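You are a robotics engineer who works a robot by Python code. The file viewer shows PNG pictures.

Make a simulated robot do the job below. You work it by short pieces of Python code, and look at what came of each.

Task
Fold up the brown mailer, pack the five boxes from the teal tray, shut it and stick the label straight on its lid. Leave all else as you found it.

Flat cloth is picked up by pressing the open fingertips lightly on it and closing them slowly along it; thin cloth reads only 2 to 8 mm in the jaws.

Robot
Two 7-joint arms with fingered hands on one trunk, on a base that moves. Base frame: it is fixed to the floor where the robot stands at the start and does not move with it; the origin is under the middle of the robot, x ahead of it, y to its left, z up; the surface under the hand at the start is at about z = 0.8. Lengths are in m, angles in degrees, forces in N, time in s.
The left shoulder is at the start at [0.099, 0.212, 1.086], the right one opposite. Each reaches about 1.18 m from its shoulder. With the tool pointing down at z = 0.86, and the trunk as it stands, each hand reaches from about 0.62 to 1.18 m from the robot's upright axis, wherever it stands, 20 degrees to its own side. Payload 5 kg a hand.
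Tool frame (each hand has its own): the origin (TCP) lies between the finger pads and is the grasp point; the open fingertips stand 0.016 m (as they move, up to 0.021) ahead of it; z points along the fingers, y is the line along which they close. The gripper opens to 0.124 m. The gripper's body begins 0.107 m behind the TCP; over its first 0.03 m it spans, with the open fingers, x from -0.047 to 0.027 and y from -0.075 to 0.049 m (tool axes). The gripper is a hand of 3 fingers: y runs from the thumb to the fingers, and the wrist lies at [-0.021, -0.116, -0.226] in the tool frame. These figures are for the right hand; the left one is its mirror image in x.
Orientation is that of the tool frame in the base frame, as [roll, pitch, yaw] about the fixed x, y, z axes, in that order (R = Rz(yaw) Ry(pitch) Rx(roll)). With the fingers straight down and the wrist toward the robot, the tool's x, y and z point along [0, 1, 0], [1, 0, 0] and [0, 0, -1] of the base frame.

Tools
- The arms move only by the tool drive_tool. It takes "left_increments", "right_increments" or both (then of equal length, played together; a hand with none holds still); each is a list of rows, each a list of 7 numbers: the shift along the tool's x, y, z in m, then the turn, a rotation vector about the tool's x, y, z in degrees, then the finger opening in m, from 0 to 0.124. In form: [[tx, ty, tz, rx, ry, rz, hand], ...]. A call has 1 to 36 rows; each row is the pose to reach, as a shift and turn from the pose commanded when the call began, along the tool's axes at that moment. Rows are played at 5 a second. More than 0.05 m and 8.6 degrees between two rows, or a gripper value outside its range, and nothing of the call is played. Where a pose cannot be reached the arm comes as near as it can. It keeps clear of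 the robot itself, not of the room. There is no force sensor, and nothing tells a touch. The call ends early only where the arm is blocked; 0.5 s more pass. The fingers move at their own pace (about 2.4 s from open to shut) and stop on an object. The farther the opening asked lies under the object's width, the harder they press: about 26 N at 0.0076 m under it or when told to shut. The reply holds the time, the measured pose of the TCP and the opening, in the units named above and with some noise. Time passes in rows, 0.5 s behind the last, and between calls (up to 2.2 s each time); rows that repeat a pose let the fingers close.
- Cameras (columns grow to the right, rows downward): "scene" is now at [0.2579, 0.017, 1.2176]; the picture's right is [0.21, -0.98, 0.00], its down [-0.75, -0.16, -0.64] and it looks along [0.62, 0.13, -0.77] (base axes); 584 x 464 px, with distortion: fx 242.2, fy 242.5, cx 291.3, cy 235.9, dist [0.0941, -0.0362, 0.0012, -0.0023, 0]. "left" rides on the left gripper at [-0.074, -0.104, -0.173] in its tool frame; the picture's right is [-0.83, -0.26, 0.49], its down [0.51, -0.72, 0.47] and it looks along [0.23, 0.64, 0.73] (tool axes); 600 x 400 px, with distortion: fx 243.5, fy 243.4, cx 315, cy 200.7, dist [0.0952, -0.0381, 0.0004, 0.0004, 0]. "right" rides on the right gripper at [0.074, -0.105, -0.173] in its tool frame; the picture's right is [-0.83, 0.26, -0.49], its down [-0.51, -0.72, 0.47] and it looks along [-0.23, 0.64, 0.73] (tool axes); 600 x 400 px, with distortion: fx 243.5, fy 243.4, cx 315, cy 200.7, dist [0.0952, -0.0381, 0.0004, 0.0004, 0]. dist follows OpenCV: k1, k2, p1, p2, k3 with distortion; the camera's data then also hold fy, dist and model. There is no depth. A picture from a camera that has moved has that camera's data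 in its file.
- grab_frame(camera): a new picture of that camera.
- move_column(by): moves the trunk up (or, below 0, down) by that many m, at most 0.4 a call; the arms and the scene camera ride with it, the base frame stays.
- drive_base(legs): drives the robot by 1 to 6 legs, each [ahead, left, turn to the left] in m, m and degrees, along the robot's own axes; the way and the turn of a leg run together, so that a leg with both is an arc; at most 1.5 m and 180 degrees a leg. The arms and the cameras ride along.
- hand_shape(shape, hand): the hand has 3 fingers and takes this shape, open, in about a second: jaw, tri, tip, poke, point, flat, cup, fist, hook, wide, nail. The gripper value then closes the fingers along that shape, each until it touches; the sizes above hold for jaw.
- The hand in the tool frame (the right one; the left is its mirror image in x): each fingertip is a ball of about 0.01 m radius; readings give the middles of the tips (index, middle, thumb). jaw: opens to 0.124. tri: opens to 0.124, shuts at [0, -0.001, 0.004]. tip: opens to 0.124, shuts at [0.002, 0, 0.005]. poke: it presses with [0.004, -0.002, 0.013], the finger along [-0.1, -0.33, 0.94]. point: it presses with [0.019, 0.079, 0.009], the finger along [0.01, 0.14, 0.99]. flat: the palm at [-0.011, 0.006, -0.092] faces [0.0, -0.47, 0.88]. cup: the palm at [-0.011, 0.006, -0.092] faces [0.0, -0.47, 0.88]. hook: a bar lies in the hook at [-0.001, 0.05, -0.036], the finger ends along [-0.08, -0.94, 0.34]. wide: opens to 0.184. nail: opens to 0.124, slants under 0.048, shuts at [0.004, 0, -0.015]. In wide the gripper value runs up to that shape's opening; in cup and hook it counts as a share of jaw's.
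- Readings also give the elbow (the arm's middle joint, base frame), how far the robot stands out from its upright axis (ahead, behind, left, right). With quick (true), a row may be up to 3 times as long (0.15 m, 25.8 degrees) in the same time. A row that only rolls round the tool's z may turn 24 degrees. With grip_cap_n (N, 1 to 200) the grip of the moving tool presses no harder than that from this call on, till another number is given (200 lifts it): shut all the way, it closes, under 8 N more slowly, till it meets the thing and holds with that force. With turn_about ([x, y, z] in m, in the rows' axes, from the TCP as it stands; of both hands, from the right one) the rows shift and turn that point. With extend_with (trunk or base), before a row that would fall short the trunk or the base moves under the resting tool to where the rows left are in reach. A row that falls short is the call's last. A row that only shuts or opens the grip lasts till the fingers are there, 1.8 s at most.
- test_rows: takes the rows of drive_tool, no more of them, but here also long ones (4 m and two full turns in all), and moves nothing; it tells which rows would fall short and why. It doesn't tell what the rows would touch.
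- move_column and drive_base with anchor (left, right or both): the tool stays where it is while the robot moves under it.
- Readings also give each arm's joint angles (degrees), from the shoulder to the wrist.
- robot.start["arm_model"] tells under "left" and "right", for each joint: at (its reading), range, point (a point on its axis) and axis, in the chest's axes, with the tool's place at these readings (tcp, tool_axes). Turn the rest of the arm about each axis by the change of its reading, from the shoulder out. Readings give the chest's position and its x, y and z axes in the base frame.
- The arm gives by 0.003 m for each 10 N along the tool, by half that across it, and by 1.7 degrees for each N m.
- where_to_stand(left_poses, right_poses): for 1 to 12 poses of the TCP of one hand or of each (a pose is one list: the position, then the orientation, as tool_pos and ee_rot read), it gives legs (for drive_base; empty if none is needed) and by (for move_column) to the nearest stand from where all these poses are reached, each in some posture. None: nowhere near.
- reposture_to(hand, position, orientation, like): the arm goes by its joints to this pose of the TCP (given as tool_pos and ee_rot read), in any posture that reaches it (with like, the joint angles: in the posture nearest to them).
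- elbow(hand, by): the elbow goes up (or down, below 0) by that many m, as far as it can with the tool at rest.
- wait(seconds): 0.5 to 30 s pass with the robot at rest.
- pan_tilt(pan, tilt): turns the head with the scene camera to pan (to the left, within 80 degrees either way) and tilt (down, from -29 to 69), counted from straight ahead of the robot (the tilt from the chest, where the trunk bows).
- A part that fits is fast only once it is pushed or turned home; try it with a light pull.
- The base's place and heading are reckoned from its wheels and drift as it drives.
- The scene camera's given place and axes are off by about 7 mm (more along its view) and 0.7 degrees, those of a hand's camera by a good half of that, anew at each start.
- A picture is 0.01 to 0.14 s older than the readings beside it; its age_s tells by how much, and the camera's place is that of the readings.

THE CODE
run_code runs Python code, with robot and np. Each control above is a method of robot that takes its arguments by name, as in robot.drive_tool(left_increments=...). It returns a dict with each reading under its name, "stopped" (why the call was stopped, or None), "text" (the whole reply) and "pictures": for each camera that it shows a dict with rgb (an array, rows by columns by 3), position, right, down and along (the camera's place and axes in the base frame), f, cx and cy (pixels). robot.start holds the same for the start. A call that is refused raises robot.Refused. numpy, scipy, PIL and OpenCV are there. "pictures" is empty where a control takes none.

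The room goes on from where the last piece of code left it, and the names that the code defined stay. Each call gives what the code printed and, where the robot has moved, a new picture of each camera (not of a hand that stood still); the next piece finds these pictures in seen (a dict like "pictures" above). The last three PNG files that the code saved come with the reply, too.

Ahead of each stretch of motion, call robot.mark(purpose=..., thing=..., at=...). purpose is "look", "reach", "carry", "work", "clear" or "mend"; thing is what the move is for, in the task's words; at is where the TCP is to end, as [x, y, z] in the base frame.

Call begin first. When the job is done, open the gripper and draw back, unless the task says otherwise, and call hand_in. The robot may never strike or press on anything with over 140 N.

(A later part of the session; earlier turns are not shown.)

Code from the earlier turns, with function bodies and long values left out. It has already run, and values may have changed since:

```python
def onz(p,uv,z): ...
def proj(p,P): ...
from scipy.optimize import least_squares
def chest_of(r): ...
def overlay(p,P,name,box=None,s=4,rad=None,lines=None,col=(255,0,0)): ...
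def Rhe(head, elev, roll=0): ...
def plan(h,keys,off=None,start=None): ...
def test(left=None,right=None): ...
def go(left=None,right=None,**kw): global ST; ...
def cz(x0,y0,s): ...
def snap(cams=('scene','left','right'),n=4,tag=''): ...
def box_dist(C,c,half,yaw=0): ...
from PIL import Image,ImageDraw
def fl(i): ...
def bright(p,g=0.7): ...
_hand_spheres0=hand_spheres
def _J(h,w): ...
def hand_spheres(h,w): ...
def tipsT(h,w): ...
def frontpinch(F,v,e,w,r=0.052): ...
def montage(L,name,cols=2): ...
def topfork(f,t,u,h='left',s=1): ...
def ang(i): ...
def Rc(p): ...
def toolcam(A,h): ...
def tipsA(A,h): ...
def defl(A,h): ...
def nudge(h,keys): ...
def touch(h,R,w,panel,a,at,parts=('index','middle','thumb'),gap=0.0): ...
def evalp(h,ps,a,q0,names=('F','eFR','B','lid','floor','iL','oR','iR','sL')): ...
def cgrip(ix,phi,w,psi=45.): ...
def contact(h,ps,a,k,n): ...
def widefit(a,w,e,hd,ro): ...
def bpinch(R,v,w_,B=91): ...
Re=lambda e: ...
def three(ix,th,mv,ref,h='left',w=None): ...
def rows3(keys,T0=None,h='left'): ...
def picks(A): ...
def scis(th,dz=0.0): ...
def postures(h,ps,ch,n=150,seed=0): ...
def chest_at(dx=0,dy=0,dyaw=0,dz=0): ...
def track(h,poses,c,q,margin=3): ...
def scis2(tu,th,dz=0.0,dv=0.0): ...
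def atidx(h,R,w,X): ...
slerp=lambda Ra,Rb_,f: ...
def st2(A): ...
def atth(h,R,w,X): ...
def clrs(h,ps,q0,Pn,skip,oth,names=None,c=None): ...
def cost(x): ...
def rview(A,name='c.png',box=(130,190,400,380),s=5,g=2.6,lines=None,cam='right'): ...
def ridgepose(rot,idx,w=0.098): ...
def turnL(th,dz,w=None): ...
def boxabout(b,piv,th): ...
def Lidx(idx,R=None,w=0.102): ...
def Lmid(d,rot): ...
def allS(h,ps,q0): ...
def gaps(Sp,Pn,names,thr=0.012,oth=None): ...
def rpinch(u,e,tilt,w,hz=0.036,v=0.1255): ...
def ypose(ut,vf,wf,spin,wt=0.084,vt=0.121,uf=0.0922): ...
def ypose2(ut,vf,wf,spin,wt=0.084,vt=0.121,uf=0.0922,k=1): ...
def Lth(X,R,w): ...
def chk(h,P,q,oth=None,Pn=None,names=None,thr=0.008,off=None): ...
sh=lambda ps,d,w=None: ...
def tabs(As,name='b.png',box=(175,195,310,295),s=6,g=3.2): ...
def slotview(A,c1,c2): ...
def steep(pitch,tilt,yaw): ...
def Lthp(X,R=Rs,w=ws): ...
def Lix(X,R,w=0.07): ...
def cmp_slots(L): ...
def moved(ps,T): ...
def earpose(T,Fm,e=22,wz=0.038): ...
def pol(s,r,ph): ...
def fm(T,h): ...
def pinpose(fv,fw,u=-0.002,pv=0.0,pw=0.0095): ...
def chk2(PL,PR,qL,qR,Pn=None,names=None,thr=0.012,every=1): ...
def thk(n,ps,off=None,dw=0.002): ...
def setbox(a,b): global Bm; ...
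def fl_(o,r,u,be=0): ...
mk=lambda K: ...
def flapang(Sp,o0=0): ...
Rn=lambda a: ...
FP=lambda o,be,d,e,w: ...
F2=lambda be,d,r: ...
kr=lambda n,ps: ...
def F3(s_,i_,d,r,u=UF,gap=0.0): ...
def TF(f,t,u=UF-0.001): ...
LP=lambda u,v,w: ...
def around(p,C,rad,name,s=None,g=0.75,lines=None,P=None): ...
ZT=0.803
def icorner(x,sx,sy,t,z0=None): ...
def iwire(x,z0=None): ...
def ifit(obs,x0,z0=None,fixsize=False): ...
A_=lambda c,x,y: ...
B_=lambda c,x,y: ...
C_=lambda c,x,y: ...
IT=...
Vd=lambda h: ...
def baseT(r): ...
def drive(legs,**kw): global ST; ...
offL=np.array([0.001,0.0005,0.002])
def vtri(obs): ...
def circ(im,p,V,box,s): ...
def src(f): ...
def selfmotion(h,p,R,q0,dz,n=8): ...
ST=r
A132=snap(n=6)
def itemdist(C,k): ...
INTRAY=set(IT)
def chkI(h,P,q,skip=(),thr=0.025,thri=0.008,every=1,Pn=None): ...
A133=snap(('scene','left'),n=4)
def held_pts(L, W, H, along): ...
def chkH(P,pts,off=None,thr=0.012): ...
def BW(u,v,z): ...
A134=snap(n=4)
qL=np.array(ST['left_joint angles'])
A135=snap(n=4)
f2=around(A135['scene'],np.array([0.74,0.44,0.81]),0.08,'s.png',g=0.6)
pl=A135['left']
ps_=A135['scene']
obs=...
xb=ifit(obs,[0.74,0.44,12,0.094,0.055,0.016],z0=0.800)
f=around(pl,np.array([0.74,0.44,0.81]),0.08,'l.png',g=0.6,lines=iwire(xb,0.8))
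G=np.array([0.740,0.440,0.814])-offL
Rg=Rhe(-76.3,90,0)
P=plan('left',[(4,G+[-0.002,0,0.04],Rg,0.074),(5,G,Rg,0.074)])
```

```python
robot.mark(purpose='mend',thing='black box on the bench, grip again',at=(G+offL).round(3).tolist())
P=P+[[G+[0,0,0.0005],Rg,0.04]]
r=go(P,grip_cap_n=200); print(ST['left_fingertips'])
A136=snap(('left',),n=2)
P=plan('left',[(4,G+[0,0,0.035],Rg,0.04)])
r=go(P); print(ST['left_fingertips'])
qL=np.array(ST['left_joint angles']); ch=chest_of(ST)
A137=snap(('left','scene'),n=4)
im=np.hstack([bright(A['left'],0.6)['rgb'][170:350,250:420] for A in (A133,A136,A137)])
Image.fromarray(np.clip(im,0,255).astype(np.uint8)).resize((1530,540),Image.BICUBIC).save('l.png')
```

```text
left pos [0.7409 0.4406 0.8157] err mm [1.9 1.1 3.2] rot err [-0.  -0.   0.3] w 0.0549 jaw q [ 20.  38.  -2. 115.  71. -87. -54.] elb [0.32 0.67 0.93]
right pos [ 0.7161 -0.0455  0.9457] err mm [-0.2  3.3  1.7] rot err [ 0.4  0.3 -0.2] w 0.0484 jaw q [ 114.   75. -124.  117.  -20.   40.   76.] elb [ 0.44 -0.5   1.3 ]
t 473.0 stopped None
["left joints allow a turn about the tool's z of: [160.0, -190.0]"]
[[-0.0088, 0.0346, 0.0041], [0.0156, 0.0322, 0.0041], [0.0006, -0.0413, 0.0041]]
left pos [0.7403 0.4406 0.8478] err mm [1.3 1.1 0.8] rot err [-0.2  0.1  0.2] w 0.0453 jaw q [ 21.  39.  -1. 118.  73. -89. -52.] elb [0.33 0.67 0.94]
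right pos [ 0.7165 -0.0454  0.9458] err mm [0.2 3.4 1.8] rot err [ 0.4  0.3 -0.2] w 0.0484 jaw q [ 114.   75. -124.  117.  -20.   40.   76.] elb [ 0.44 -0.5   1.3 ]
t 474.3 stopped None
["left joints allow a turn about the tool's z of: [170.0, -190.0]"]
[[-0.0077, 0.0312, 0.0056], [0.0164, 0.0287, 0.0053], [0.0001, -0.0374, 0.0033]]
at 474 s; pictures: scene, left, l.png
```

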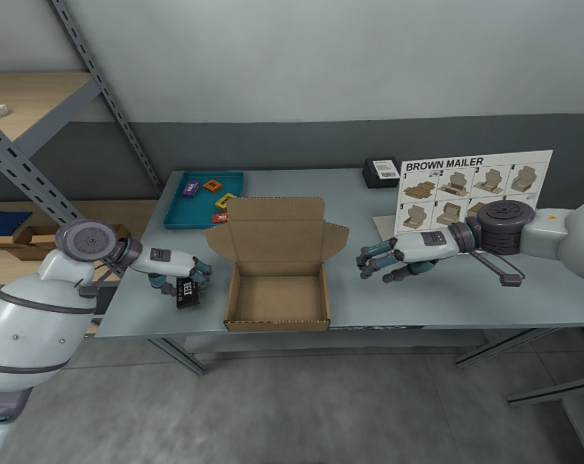

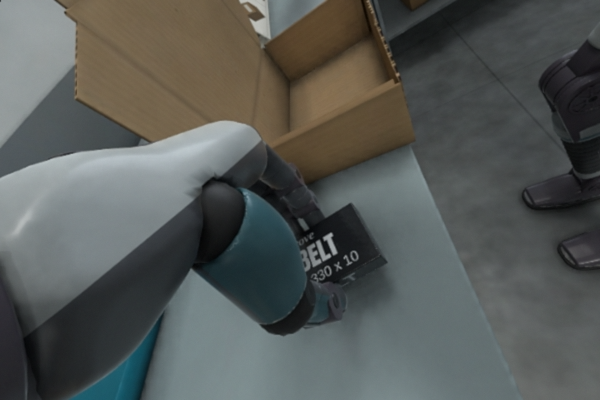

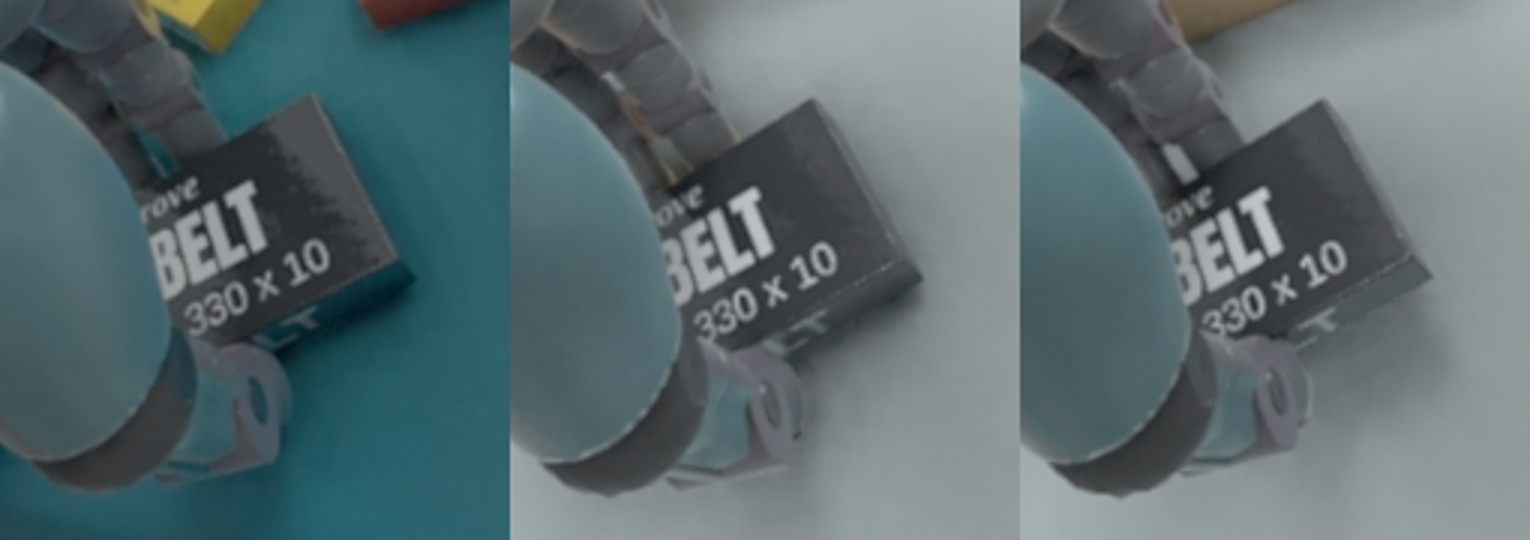

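```python
g=robot.grab_frame(camera='left'); print(g['text'][:900])
A138=snap(('left','scene'),n=4)
im=np.hstack([bright(A['left'],0.6)['rgb'][170:350,250:420] for A in (A136,A137,A138)])
Image.fromarray(np.clip(im,0,255).astype(np.uint8)).resize((1530,540),Image.BICUBIC).save('l.png')
f2=around(A138['scene'],np.array([0.74,0.44,0.85]),0.1,'s.png',g=0.6)
```

```text
taken
s.png (156, 261, 220, 311) 21
at 474 s; pictures: l.png, s.png
```

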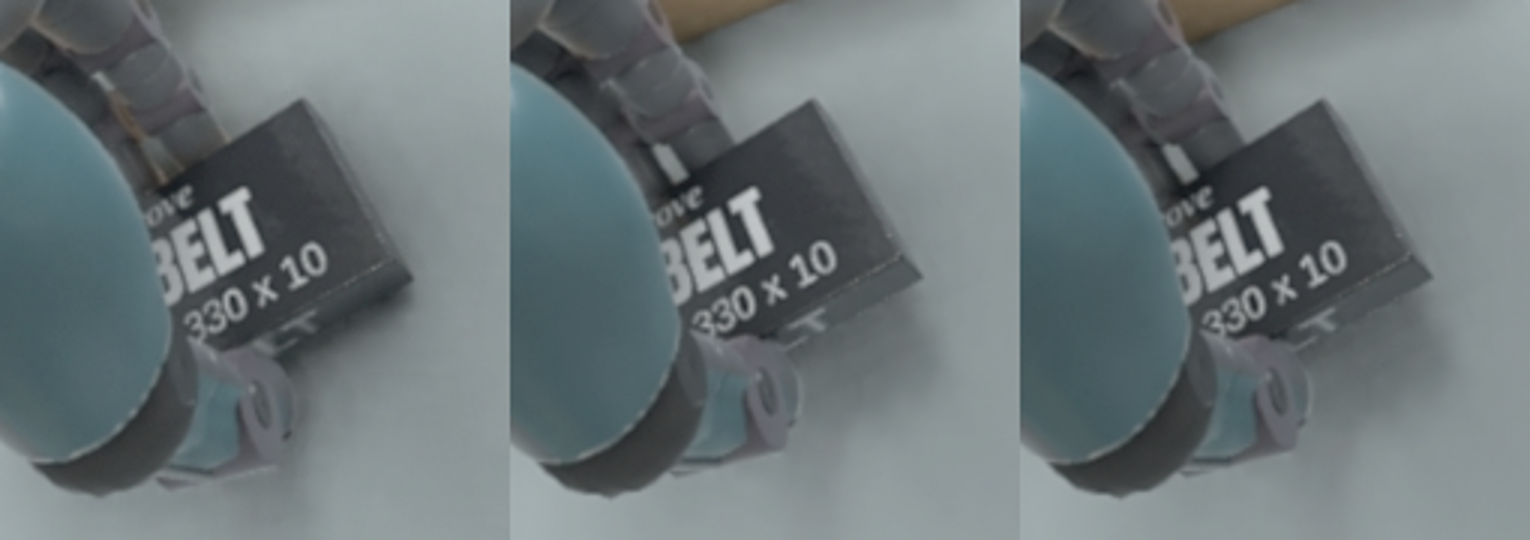

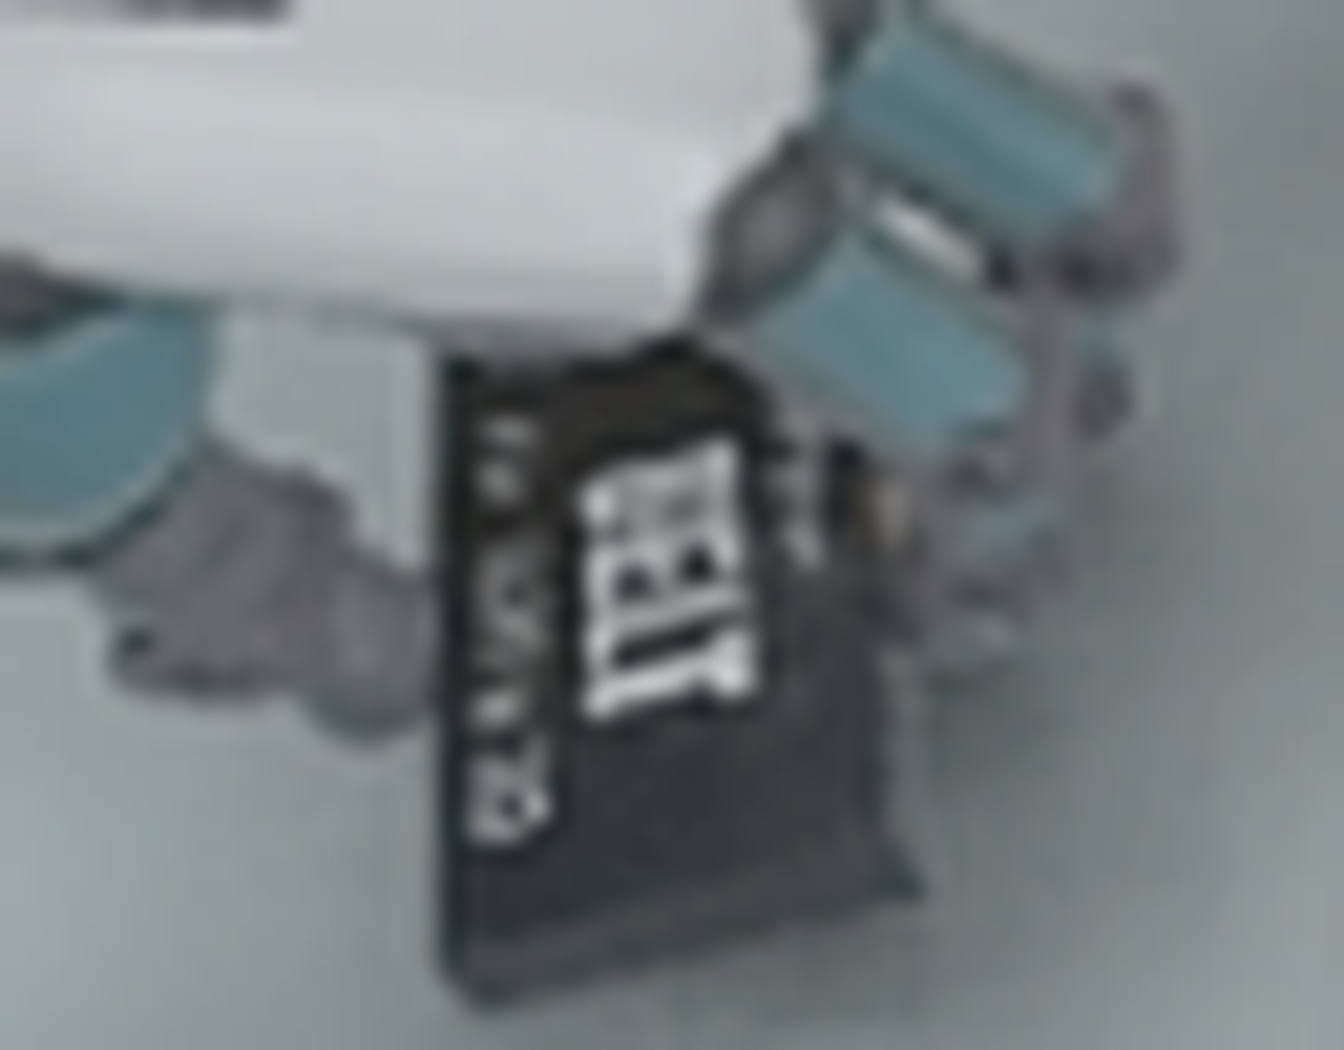

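```python
T=BW(0.008,-0.030,0.8190)
P=plan('left',[(3,[0.733,0.415,0.897],Vd(-80),None),(4,[0.718,0.275,0.912],Vd(-88),None),(4,T+[-0.003,0.008,0.07],Vd(-90),None),(6,T,Vd(-90),None)])
chkI('left',[[p,R,0.056] for p,R,w in P],qL,every=2); chkH(P,held_pts(.089,.054,.019,False)+[0,-0.003,-0.001])
```

```text
0 [22, 40, -1, 119, 74, -91, -50] 0.0 [0.738, 0.437, 0.87] el [0.34, 0.68, 0.94] {}
2 [25, 40, -3, 122, 76, -94, -47] 0.0 [0.734, 0.416, 0.899] el [0.36, 0.68, 0.94] {}
4 [30, 36, -9, 125, 74, -96, -44] 0.0 [0.725, 0.354, 0.91] el [0.39, 0.65, 0.93] {}
6 [34, 31, -17, 126, 69, -97, -40] 0.0 [0.719, 0.276, 0.914] el [0.42, 0.61, 0.91] {}
8 [37, 25, -24, 125, 64, -97, -37] 0.0 [0.72, 0.21, 0.905] el [0.45, 0.56, 0.9] {}
10 [38, 22, -28, 123, 60, -96, -37] 0.0 [0.721, 0.172, 0.889] el [0.45, 0.54, 0.89] {'wr-tuck': 10}
12 [37, 22, -29, 122, 59, -94, -38] 0.0 [0.722, 0.167, 0.87] el [0.45, 0.54, 0.89] {'wr-lid': 24, 'wr-tuck': 8}
14 [35, 22, -30, 120, 57, -92, -40] 0.0 [0.723, 0.165, 0.847] el [0.44, 0.54, 0.88] {'wr-lid': 9, 'wr-tuck': 5, 'wr-dL': 14}
16 [34, 22, -30, 118, 56, -90, -43] 0.0 [0.724, 0.164, 0.819] el [0.42, 0.54, 0.88] {'in-floor': 1, 'mi-floor': 1, 'th-floor': 2, 'wr-lid': 2, 'wr-tuck': 3, 'wr-dL': 4, 'in-table': 4, 'mi-table': 4, 'th-table': 4}
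held 16 {'floor': 0}
at 474 s; pictures: none, as the robot has not moved
```

```python
robot.mark(purpose='carry',thing='black box into the mailer',at=(T+offL).round(3).tolist())
r=go(P); print(ST['left_fingertips'])
qL=np.array(ST['left_joint angles']); ch=chest_of(ST)
A139=snap(n=4)
im=np.hstack([bright(A['left'],0.6)['rgb'][170:350,250:420] for A in (A136,A137,A139)])
Image.fromarray(np.clip(im,0,255).astype(np.uint8)).resize((1530,540),Image.BICUBIC).save('l.png')
```

```text
left pos [0.7244 0.1644 0.8198] err mm [1.4 1.1 2.8] rot err [-0.1 -0.1  0.2] w 0.045 jaw q [ 34.  22. -30. 118.  56. -89. -42.] elb [0.42 0.54 0.88]
right pos [ 0.7165 -0.0454  0.946 ] err mm [0.2 3.4 2. ] rot err [ 0.4  0.2 -0.3] w 0.0484 jaw q [ 114.   75. -124.  117.  -20.   40.   76.] elb [ 0.44 -0.5   1.3 ]
t 478.2 stopped None
["left joints allow a turn about the tool's z of: [180.0, -100.0]"]
[[-0.0094, 0.0296, 0.0048], [0.0164, 0.0287, 0.0053], [0.0007, -0.0389, 0.0042]]
at 478 s; pictures: scene, left, l.png
```

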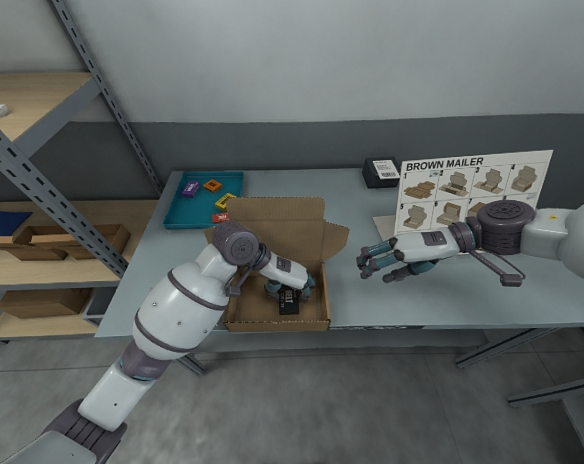

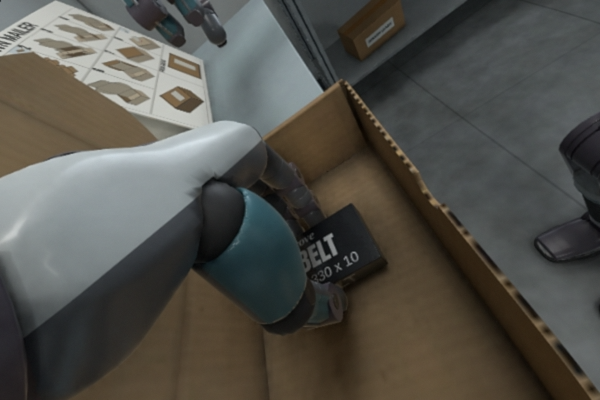

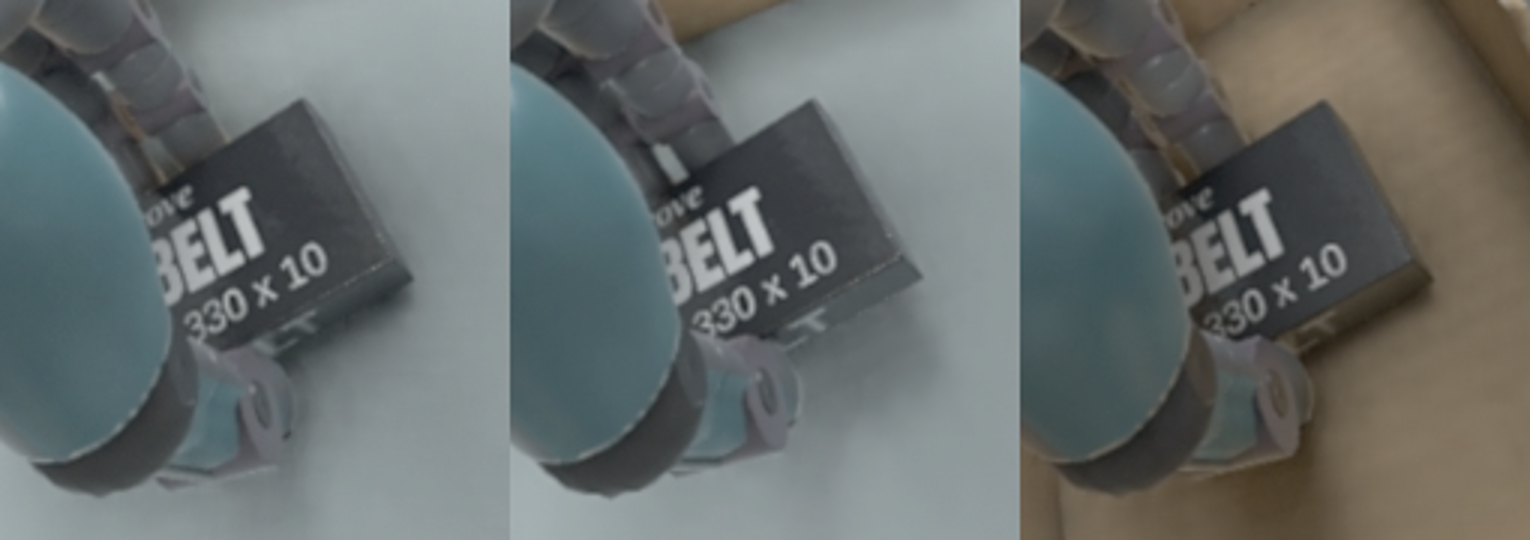

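```python
f=around(A139['scene'],np.array([1.15,0.48,0.81]),0.19,'s.png',g=0.7)
overlay(bright(A133['left'],0.6),None,'l.png',(265,90,435,200),8); fl=cz(265,90,8)
overlay(bright(A133['left'],0.6),None,'l2.png',(165,255,265,340),12); fl2=cz(165,255,12)
```

```text
s.png (164, 162, 252, 232) 15
at 478 s; pictures: s.png, l.png, l2.png
```

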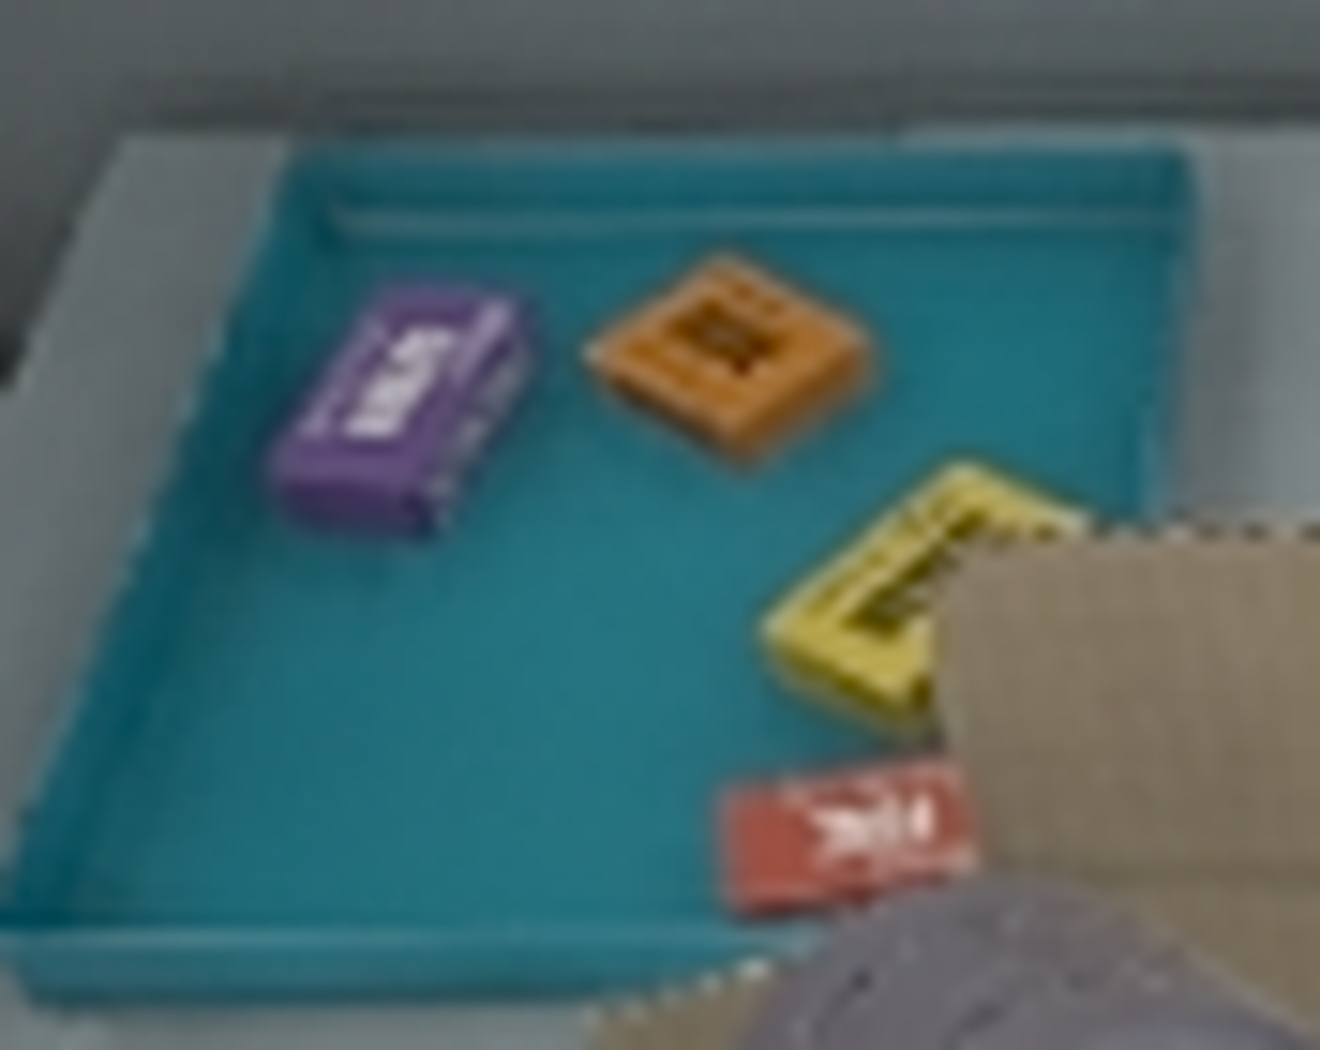

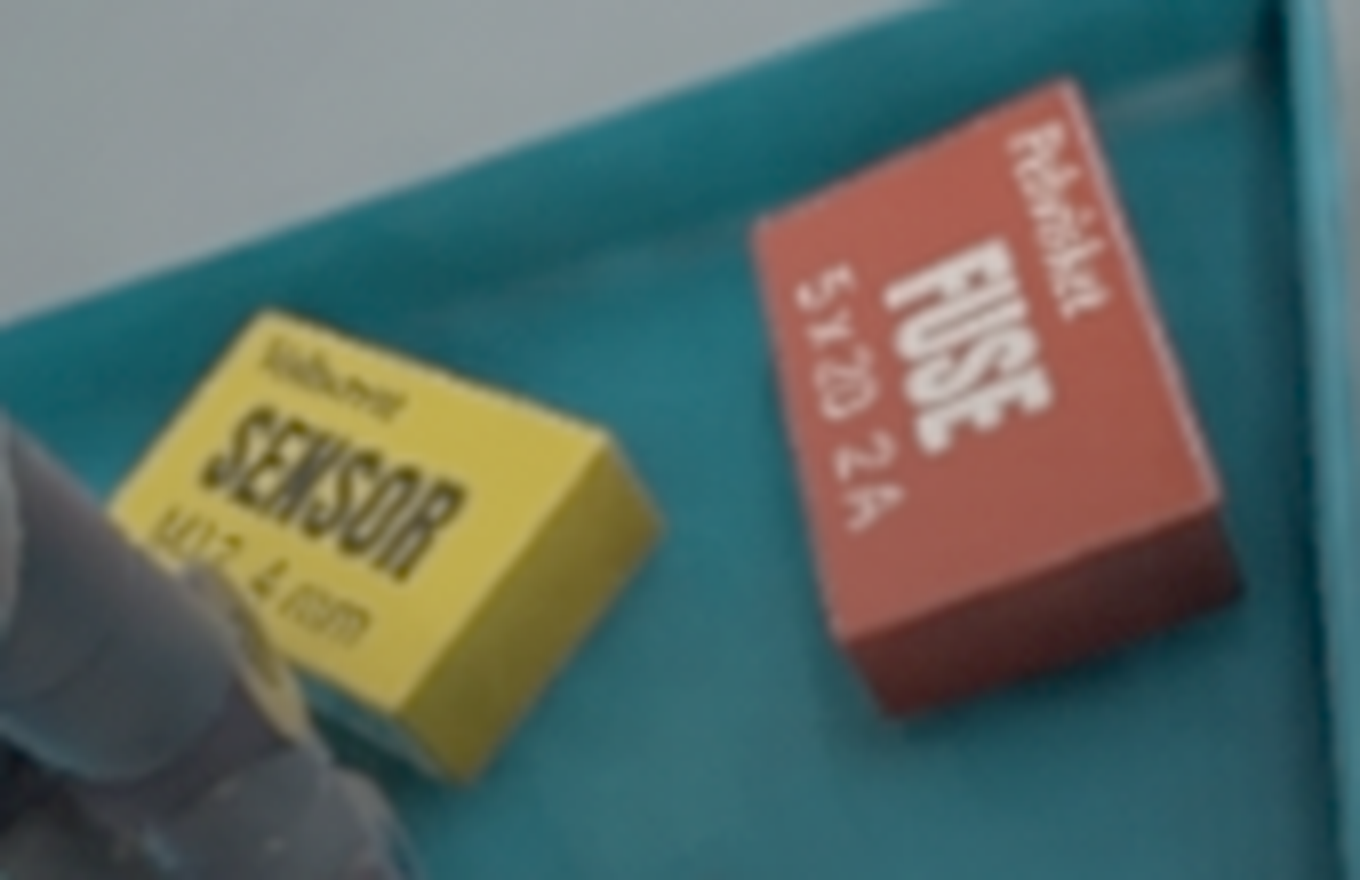

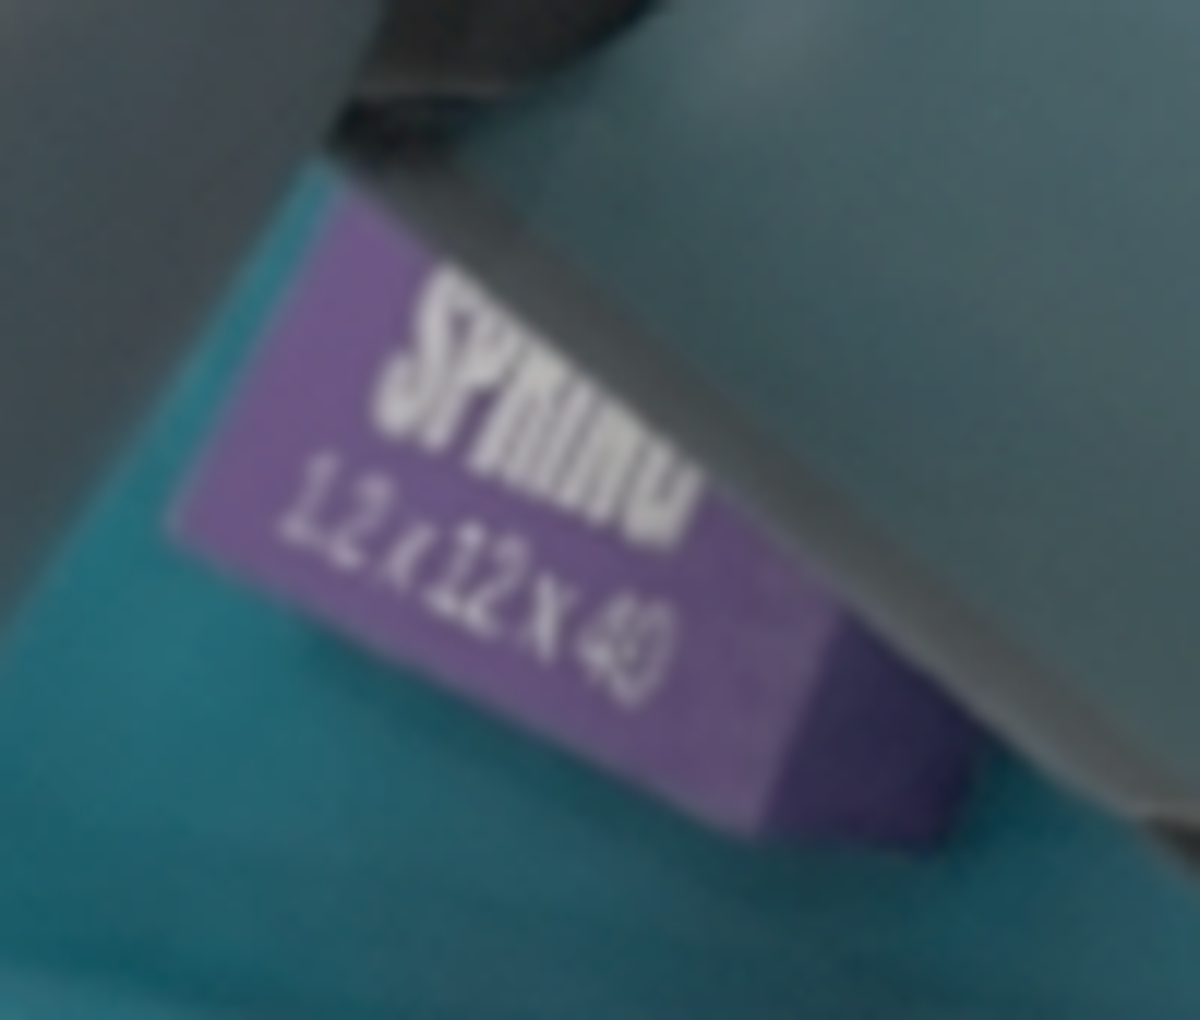

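```python
pl=A133['left']; ps_=A139['scene']; c3=cz(150,0,3); p2=A132['left']
oY=[(pl,(1,-1,1),fl(266,306)),(pl,(-1,-1,1),fl(612,432)),(pl,(-1,1,1),fl(398,716)),(pl,(-1,-1,0),fl(667,521)),(pl,(-1,1,0),fl(462,790)),
    (ps_,(1,1,1),f(958,458)),(ps_,(-1,1,1),f(757,635)),(ps_,(-1,-1,1),f(888,695)),(ps_,(-1,-1,0),f(900,738))]
oR=[(pl,(1,1,1),fl(750,224)),(pl,(1,-1,1),fl(1072,74)),(pl,(-1,-1,1),fl(1224,497)),(pl,(-1,1,1),fl(838,645)),(pl,(-1,-1,0),fl(1244,592)),(pl,(-1,1,0),fl(888,720)),
    (p2,(1,1,1),c3(573,515)),(p2,(1,-1,1),c3(656,487)),(p2,(-1,-1,1),c3(684,618)),(p2,(-1,1,1),c3(589,645)),(ps_,(-1,1,1),f(718,785)),(ps_,(-1,-1,1),f(730,900))]
oP=[(pl,(1,1,1),fl2(160,528)),(pl,(-1,1,1),fl2(750,842)),(pl,(-1,1,0),fl2(937,855)),
    (ps_,(1,1,1),f(388,280)),(ps_,(1,-1,1),f(522,290)),(ps_,(-1,1,1),f(262,468)),(ps_,(-1,-1,1),f(412,483)),(ps_,(-1,-1,0),f(438,543)),(ps_,(-1,1,0),f(285,525)),(ps_,(1,-1,0),f(545,345))]
oO=[(ps_,(1,-1,1),f(727,250)),(ps_,(1,1,1),f(578,350)),(ps_,(-1,1,1),f(730,428)),(ps_,(-1,-1,1),f(872,332)),(ps_,(-1,1,0),f(745,472)),(ps_,(-1,-1,0),f(882,372)),(ps_,(1,1,0),f(597,392))]
for k,o in (('yellow',oY),('red',oR),('purple',oP),('orange',oO)):
    print(k,IT[k]); IT[k]=ifit(o,IT[k])
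print(ZT)
for uv in [(1255,55),(1100,115),(740,220),(420,320)]: print(onz(pl,fl(*uv),0.805).round(4))
for uv in [(335,215),(1180,215)]: print(onz(ps_,f(*uv),0.805).round(4))
for uv in [(295,148),(1190,148),(10,930),(820,935)]: print(onz(ps_,f(*uv),0.832).round(4))
```

```text
yellow [  1.125   0.406 -31.      0.078   0.041   0.018]
[1.1215, 0.4024, -32.9771, 0.0758, 0.0462, 0.0198] res [0.9 0.1 0.7 0.9 0.7 1.6 1.6 2.  2.5]
red [  1.035   0.404 -77.      0.072   0.041   0.018]
[1.0341, 0.4029, -76.4034, 0.0709, 0.0404, 0.0188] res [0.6 0.8 0.6 0.5 2.  1.5 0.9 1.4 1.8 1.5 1.2 1.1]
purple [ 1.202  0.559 -7.     0.078  0.039  0.019]
[1.1988, 0.5572, -9.4989, 0.0809, 0.0341, 0.0196] res [0.6 0.5 0.8 1.4 0.5 1.1 0.4 0.5 1.4 0.4]
orange [ 1.219  0.476 52.     0.06   0.048  0.015]
[1.2205, 0.4791, 53.9614, 0.0569, 0.0518, 0.0147] res [0.2 0.2 0.1 0.2 0.1 0.2 0.1]
0.803
[1.0044 0.3499 0.805 ]
[1.0227 0.3521 0.805 ]
[1.0719 0.3513 0.805 ]
[1.1253 0.3524 0.805 ]
[1.2908 0.6055 0.805 ]
[1.2924 0.367  0.805 ]
[1.2847 0.6054 0.832 ]
[1.2868 0.359  0.832 ]
[0.9909 0.591  0.832 ]
[0.9879 0.4093 0.832 ]
at 478 s; pictures: none, as the robot has not moved
```

```python
c4=cz(150,100,3)
cA=lambda x,y:cz(250,170,3)(x,y)
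# same corners in the tray grip (A133) and the bench grip (A136)
o133=[(A133['left'],(-1,-1,1),cA(315,92)),(A133['left'],(-1,1,1),cA(397,260)),(A133['left'],(-1,1,0),cA(416,278))]
o136=[(A136['left'],(-1,-1,1),cA(812-510,98)),(A136['left'],(-1,1,1),cA(903-510,258)),(A136['left'],(-1,1,0),cA(924-510,279))]
for nm,o,x0 in (('tray',o133,[1.086,.519,28.6]),('bench',o136,[.74,.44,13.7])):
    def fz(d):
        x=np.r_[d[0],d[1],d[2],0.0888,0.0537,0.0185]
        return np.concatenate([proj(p,icorner(x,*c,d[3]))[0]-uv for p,c,uv in o])
    s=least_squares(fz,np.r_[x0,0.803],x_scale=[1e-3,1e-3,1,1e-3]); print(nm,s.x.round(4),s.fun.round(1))
for z0 in (0.803,0.805,0.807,0.809):
    print(z0)
    for k,o in (('yellow',oY),('red',oR),('purple',oP)): ifit(o,IT[k],z0=z0)
```

```text
tray [ 1.0829  0.5161 27.4857  0.8029] [ 0.1  0.1 -0.5 -0.8  0.4  0.8]
bench [ 0.7395  0.4404 16.5424  0.7981] [ 0.   0.  -0.1 -0.3  0.1  0.3]
0.803
[1.1215, 0.4024, -32.9749, 0.0758, 0.0462, 0.0198] res [0.9 0.1 0.7 0.9 0.7 1.6 1.6 2.  2.5]
[1.0341, 0.4029, -76.4035, 0.0709, 0.0404, 0.0188] res [0.6 0.8 0.6 0.5 2.  1.5 0.9 1.4 1.8 1.5 1.2 1.1]
[1.1988, 0.5572, -9.4992, 0.0809, 0.034, 0.0196] res [0.6 0.5 0.8 1.4 0.5 1.1 0.4 0.5 1.4 0.4]
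0.805
[1.1202, 0.4039, -33.078, 0.0754, 0.0457, 0.0194] res [0.8 0.1 0.6 0.8 0.6 1.1 1.2 1.4 1.9]
[1.0337, 0.4039, -76.3753, 0.0707, 0.0402, 0.0178] res [0.5 0.8 0.6 0.4 1.6 1.1 0.8 1.2 1.6 1.3 0.9 0.7]
[1.1965, 0.5567, -9.4991, 0.0803, 0.0351, 0.0193] res [0.5 0.4 0.8 1.1 0.5 0.9 0.4 0.5 1.1 0.4]
0.807
[1.119, 0.4052, -33.2183, 0.0752, 0.0453, 0.0188] res [0.7 0.2 0.6 0.7 0.4 0.7 1.  0.9 1.2]
[1.0332, 0.405, -76.3664, 0.0704, 0.0399, 0.0169] res [0.4 0.7 0.5 0.3 1.2 0.8 0.8 1.  1.3 1.1 0.5 0.3]
[1.1942, 0.5561, -9.4972, 0.0797, 0.0362, 0.019] res [0.4 0.4 0.7 0.8 0.5 0.6 0.3 0.5 0.9 0.4]
0.809
[1.1179, 0.4064, -33.3729, 0.0751, 0.0448, 0.0181] res [0.6 0.3 0.5 0.5 0.2 0.4 1.  0.5 0.7]
[1.0328, 0.4061, -76.379, 0.0702, 0.0396, 0.0161] res [0.3 0.6 0.6 0.2 0.9 0.6 0.8 0.8 1.  0.8 0.2 0.2]
[1.192, 0.5555, -9.4931, 0.0791, 0.0372, 0.0186] res [0.3 0.4 0.6 0.6 0.5 0.4 0.3 0.6 0.6 0.3]
at 478 s; pictures: none, as the robot has not moved
```

```python
ZT=0.806
for k,o in (('yellow',oY),('red',oR),('purple',oP),('orange',oO)): IT[k]=ifit(o,IT[k],z0=0.807)
def itemdist(C,k):
    x=IT[k]; return box_dist(C,(x[0],x[1],ZT+x[5]/2),(x[3]/2,x[4]/2,x[5]/2),x[2])
def grasp(k,h,dx=0.003,z=0.8208):
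    R=Vd(h); return np.array([IT[k][0],IT[k][1],z])-dx*R[:,0]-offL,R
G,Rg=grasp('purple',-9.5); print(G)
Prel=[[T,Vd(-90),0.066]]
P=plan('left',[(4,T+[-0.003,0.006,0.07],Vd(-90),0.066),(4,[0.712,0.27,0.925],Vd(-84),0.075),(5,[0.75,0.46,0.925],Vd(-55),0.09),(6,[0.98,0.52,0.915],Vd(-22),0.10),(7,G+[-0.008,0,0.05],Rg,0.10)],start=Prel[0])
qe=chkI('left',Prel+P,qL,every=2,thr=0.03)
P2=plan('left',[(5,G,Rg,0.10)],start=P[-1]); chkI('left',P2,qe,every=2,thr=0.04); test(Prel+P+P2)
```

```text
[1.119, 0.4052, -33.2183, 0.0752, 0.0453, 0.0188] res [0.7 0.2 0.6 0.7 0.4 0.7 1.  0.9 1.2]
[1.0332, 0.405, -76.3664, 0.0704, 0.0399, 0.0169] res [0.4 0.7 0.5 0.3 1.2 0.8 0.8 1.  1.3 1.1 0.5 0.3]
[1.1942, 0.5561, -9.4972, 0.0797, 0.0362, 0.019] res [0.4 0.4 0.7 0.8 0.5 0.6 0.3 0.5 0.9 0.4]
[1.2157, 0.4772, 53.9703, 0.0565, 0.0515, 0.0146] res [0.2 0.2 0.1 0.2 0.1 0.2 0.1]
[1.1928 0.5526 0.8188]
0 [34, 22, -31, 118, 56, -89, -43] 0.0 [0.724, 0.164, 0.819] el [0.42, 0.54, 0.88] {'in-floor': 1, 'mi-floor': 1, 'th-floor': 2, 'pa-lid': 30, 'pa-tuck': 30, 'wr-lid': 2, 'wr-tuck': 3, 'wr-dL': 4, 'in-table': 4, 'mi-table': 4, 'th-table': 4}
2 [36, 22, -30, 121, 58, -93, -39] 0.0 [0.723, 0.165, 0.859] el [0.44, 0.54, 0.89] {'wr-lid': 15, 'wr-tuck': 6, 'wr-dL': 21}
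4 [38, 22, -29, 123, 60, -96, -37] 0.0 [0.721, 0.17, 0.889] el [0.45, 0.54, 0.89] {'wr-tuck': 10}
6 [38, 25, -24, 126, 63, -97, -35] 0.0 [0.716, 0.207, 0.914] el [0.45, 0.56, 0.9] {}
8 [34, 30, -17, 129, 67, -97, -35] 0.0 [0.713, 0.27, 0.927] el [0.42, 0.61, 0.91] {}
10 [28, 35, -6, 129, 69, -95, -35] 0.0 [0.72, 0.351, 0.927] el [0.37, 0.65, 0.92] {}
12 [22, 38, 5, 127, 69, -92, -32] 0.0 [0.739, 0.435, 0.927] el [0.34, 0.67, 0.93] {}
14 [23, 37, 8, 124, 64, -90, -26] 0.0 [0.772, 0.475, 0.927] el [0.34, 0.67, 0.93] {}
16 [30, 35, 4, 116, 55, -88, -19] 0.0 [0.85, 0.498, 0.924] el [0.39, 0.65, 0.93] {}
18 [40, 32, 0, 104, 46, -86, -14] 0.0 [0.943, 0.514, 0.92] el [0.46, 0.62, 0.94] {}
20 [47, 29, -3, 94, 40, -83, -12] 0.0 [1.014, 0.527, 0.914] el [0.51, 0.6, 0.95] {}
22 [54, 27, -6, 83, 36, -78, -12] 0.0 [1.076, 0.538, 0.903] el [0.55, 0.58, 0.97] {}
24 [61, 24, -7, 70, 33, -73, -13] 0.0 [1.134, 0.547, 0.888] el [0.6, 0.56, 1.0] {}
26 [68, 22, -9, 56, 31, -67, -15] 0.0 [1.186, 0.553, 0.871] el [0.64, 0.54, 1.03] {}
0 [68, 21, -9, 55, 31, -66, -16] 0.0 [1.187, 0.553, 0.863] el [0.64, 0.54, 1.03] {}
2 [68, 21, -9, 52, 31, -63, -17] 0.0 [1.191, 0.553, 0.84] el [0.64, 0.54, 1.03] {}
4 [68, 20, -9, 49, 31, -61, -18] 0.0 [1.194, 0.553, 0.821] el [0.64, 0.53, 1.03] {'in-table': 6, 'mi-table': 6, 'mi-tray': 5, 'th-table': 7}
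left 32 rows, max step [0.048 6.896]
every row is in reach
left fingertips at the last pose, as now bent (base frame): [[1.222, 0.539, 0.815], [1.227, 0.564, 0.815], [1.156, 0.56, 0.816]]
at 478 s; pictures: scene
```

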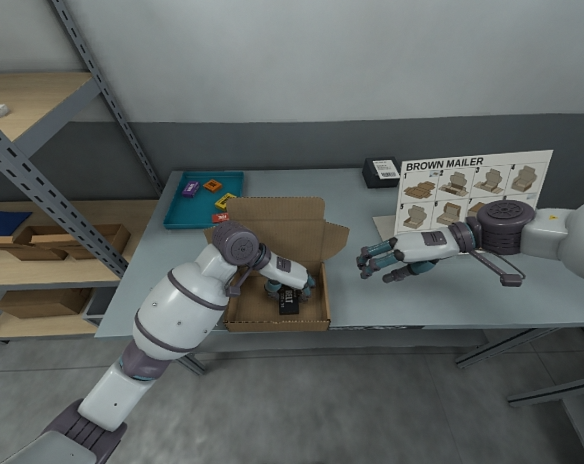

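```python
robot.mark(purpose='clear',thing='black box in the mailer',at=(T+offL+[0,0,0.07]).round(3).tolist())
r=go(Prel)
robot.mark(purpose='reach',thing='purple box in the teal tray',at=(G+offL).round(3).tolist())
r=go(P)
qL=np.array(ST['left_joint angles']); ch=chest_of(ST)
A140=snap(n=4)
L=[l for k in INTRAY for l in iwire(IT[k])]
overlay(bright(A140['left'],0.7),None,'l.png',(200,60,520,400),3,lines=L)
```

```text
left pos [0.7244 0.1644 0.8196] err mm [1.4 1.1 2.6] rot err [-0.1 -0.2  0.2] w 0.0607 jaw q [ 34.  22. -30. 118.  56. -89. -42.] elb [0.42 0.54 0.88]
right pos [ 0.7165 -0.0454  0.9459] err mm [0.2 3.4 1.9] rot err [ 0.4  0.2 -0.3] w 0.0484 jaw q [ 114.   75. -124.  117.  -20.   40.   76.] elb [ 0.44 -0.5   1.3 ]
t 479.9 stopped None
["left joints allow a turn about the tool's z of: [180.0, -100.0]"]
left pos [1.1865 0.5513 0.8703] err mm [ 1.7 -1.3  1.5] rot err [-0.  -0.1 -0.3] w 0.0979 jaw q [ 68.  22. -10.  56.  32. -66. -15.] elb [0.64 0.54 1.03]
right pos [ 0.7165 -0.0454  0.9458] err mm [0.2 3.4 1.8] rot err [ 0.4  0.3 -0.2] w 0.0484 jaw q [ 114.   75. -124.  117.  -20.   40.   76.] elb [ 0.44 -0.5   1.3 ]
t 486.4 stopped None
["left joints allow a turn about the tool's z of: [40.0, -100.0]"]
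at 486 s; pictures: scene, left, l.png
```

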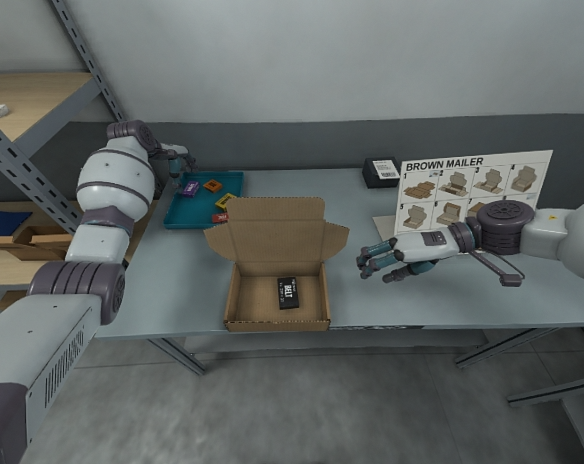

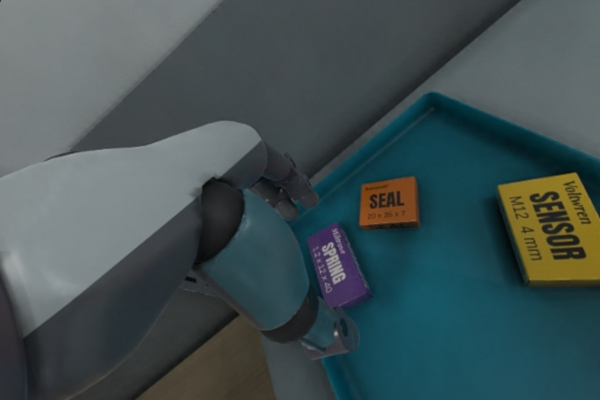

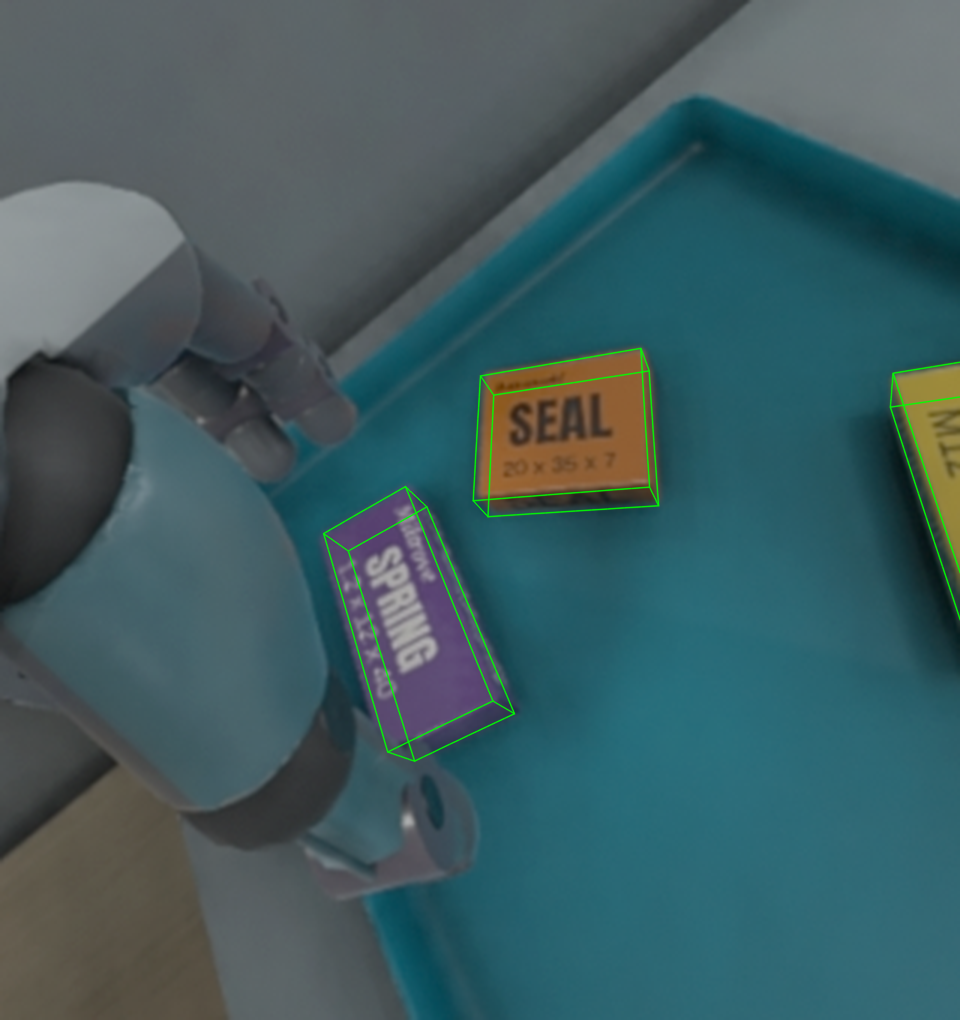

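```python
G=G+[-0.0005,0.001,0.0003]
P2=plan('left',[(5,G,Rg,0.10)])+[[G,Rg,0.065]]*2
r=go(P2); print(ST['left_fingertips'])
T=BW(-0.005,0.020,0.8185)
robot.mark(purpose='carry',thing='purple box into the mailer',at=(T+offL).round(3).tolist())
P=plan('left',[(4,G+[-0.01,-0.002,0.045],Rg,None)])
r=go(P); print(ST['left_fingertips'])
qL=np.array(ST['left_joint angles']); ch=chest_of(ST)
A141=snap(('left',),n=3)
INTRAY.discard('purple')
P=plan('left',[(6,[1.0,0.52,0.895],Vd(-8),None),(6,[0.76,0.475,0.905],Vd(-5),None),(4,[0.705,0.35,0.91],Vd(-2),None),(5,T+[-0.001,0.008,0.08],Vd(0),None),(7,T,Vd(0),None)])
chkI('left',[[p,R,0.08] for p,R,w in P],qL,every=2); chkH(P,held_pts(.08,.036,.02,True)+[0.003,0,-0.002]); test(P)
```

```text
left pos [1.1941 0.5542 0.8193] err mm [1.8 0.6 0.2] rot err [-0.  -0.1 -0.3] w 0.0736 jaw q [ 68.  20. -10.  48.  32. -60. -18.] elb [0.64 0.54 1.03]
right pos [ 0.7164 -0.0454  0.9458] err mm [0.1 3.4 1.8] rot err [ 0.4  0.3 -0.2] w 0.0484 jaw q [ 114.   75. -124.  117.  -20.   40.   76.] elb [ 0.44 -0.5   1.3 ]
t 489.0 stopped None
["left joints allow a turn about the tool's z of: [30.0, -90.0]"]
[[-0.0099, 0.0473, 0.0047], [0.0165, 0.0481, 0.0042], [0.0004, -0.0463, 0.0045]]
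left pos [1.1855 0.5527 0.867 ] err mm [3.2 1.1 2.9] rot err [ 0.1 -0.2 -0.2] w 0.0728 jaw q [ 67.  22. -10.  56.  32. -66. -15.] elb [0.64 0.54 1.03]
right pos [ 0.7166 -0.0454  0.9457] err mm [0.3 3.4 1.7] rot err [ 0.4  0.3 -0.2] w 0.0484 jaw q [ 114.   75. -124.  117.  -20.   40.   76.] elb [ 0.44 -0.5   1.3 ]
t 490.3 stopped None
["left joints allow a turn about the tool's z of: [40.0, -100.0]"]
[[-0.0099, 0.0473, 0.0047], [0.0165, 0.0481, 0.0042], [0.0004, -0.0463, 0.0045]]
0 [63, 24, -11, 64, 33, -69, -11] 0.0 [1.157, 0.548, 0.873] el [0.61, 0.56, 1.01] {}
2 [56, 28, -11, 79, 34, -73, -4] 0.0 [1.099, 0.538, 0.885] el [0.56, 0.59, 0.99] {}
4 [48, 32, -10, 92, 35, -77, 2] 0.0 [1.035, 0.527, 0.894] el [0.51, 0.62, 0.96] {}
6 [40, 35, -7, 105, 35, -80, 8] 0.0 [0.962, 0.515, 0.899] el [0.45, 0.64, 0.95] {}
8 [28, 38, -3, 119, 35, -83, 14] 0.0 [0.87, 0.503, 0.903] el [0.38, 0.66, 0.94] {}
10 [18, 38, 2, 130, 34, -85, 18] 0.0 [0.788, 0.487, 0.906] el [0.31, 0.67, 0.93] {}
12 [14, 37, 1, 138, 29, -88, 22] 0.0 [0.741, 0.454, 0.909] el [0.28, 0.66, 0.92] {}
14 [33, 60, -32, 141, 33, -82, 55] 0.014 [0.711, 0.384, 0.911] el [0.37, 0.78, 1.07] {}
16 [103, 59, -111, 141, 35, -75, 91] 0.018 [0.706, 0.319, 0.911] el [0.56, 0.76, 1.26] {}
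18 [121, 38, -132, 141, 32, -75, 118] 0.007 [0.708, 0.255, 0.906] el [0.67, 0.65, 1.36] {}
20 [119, 33, -132, 140, 30, -79, 124] 0.0 [0.71, 0.222, 0.898] el [0.7, 0.61, 1.35] {}
22 [117, 32, -132, 139, 29, -79, 124] 0.0 [0.71, 0.218, 0.885] el [0.71, 0.6, 1.34] {}
24 [115, 31, -133, 137, 26, -79, 125] 0.0 [0.711, 0.215, 0.863] el [0.71, 0.6, 1.32] {}
26 [112, 30, -134, 135, 23, -79, 126] 0.0 [0.711, 0.214, 0.835] el [0.71, 0.59, 1.3] {'th-F': 7}
27 [111, 29, -135, 134, 22, -78, 127] 0.0 [0.711, 0.214, 0.818] el [0.72, 0.59, 1.29] {'in-floor': 1, 'mi-floor': 1, 'mi-B': 7, 'th-floor': 1, 'th-F': 7, 'in-table': 3, 'mi-table': 3, 'th-table': 4}
held 27 {'floor': 1}
left 28 rows, max step [0.047 0.828]
left hand would fall short: row 16 (row 16: joint 4 at its end (1 is at the shoulder); short by 0.011 m and 0.0 degrees; another posture of the arm reaches the last pose; with extend_with the robot looks for a place from which the rows are in reach)
left fingertips at the last pose, as now bent (base frame): [[0.758, 0.205, 0.813], [0.759, 0.23, 0.813], [0.664, 0.214, 0.813]]
at 490 s; pictures: scene, left
```

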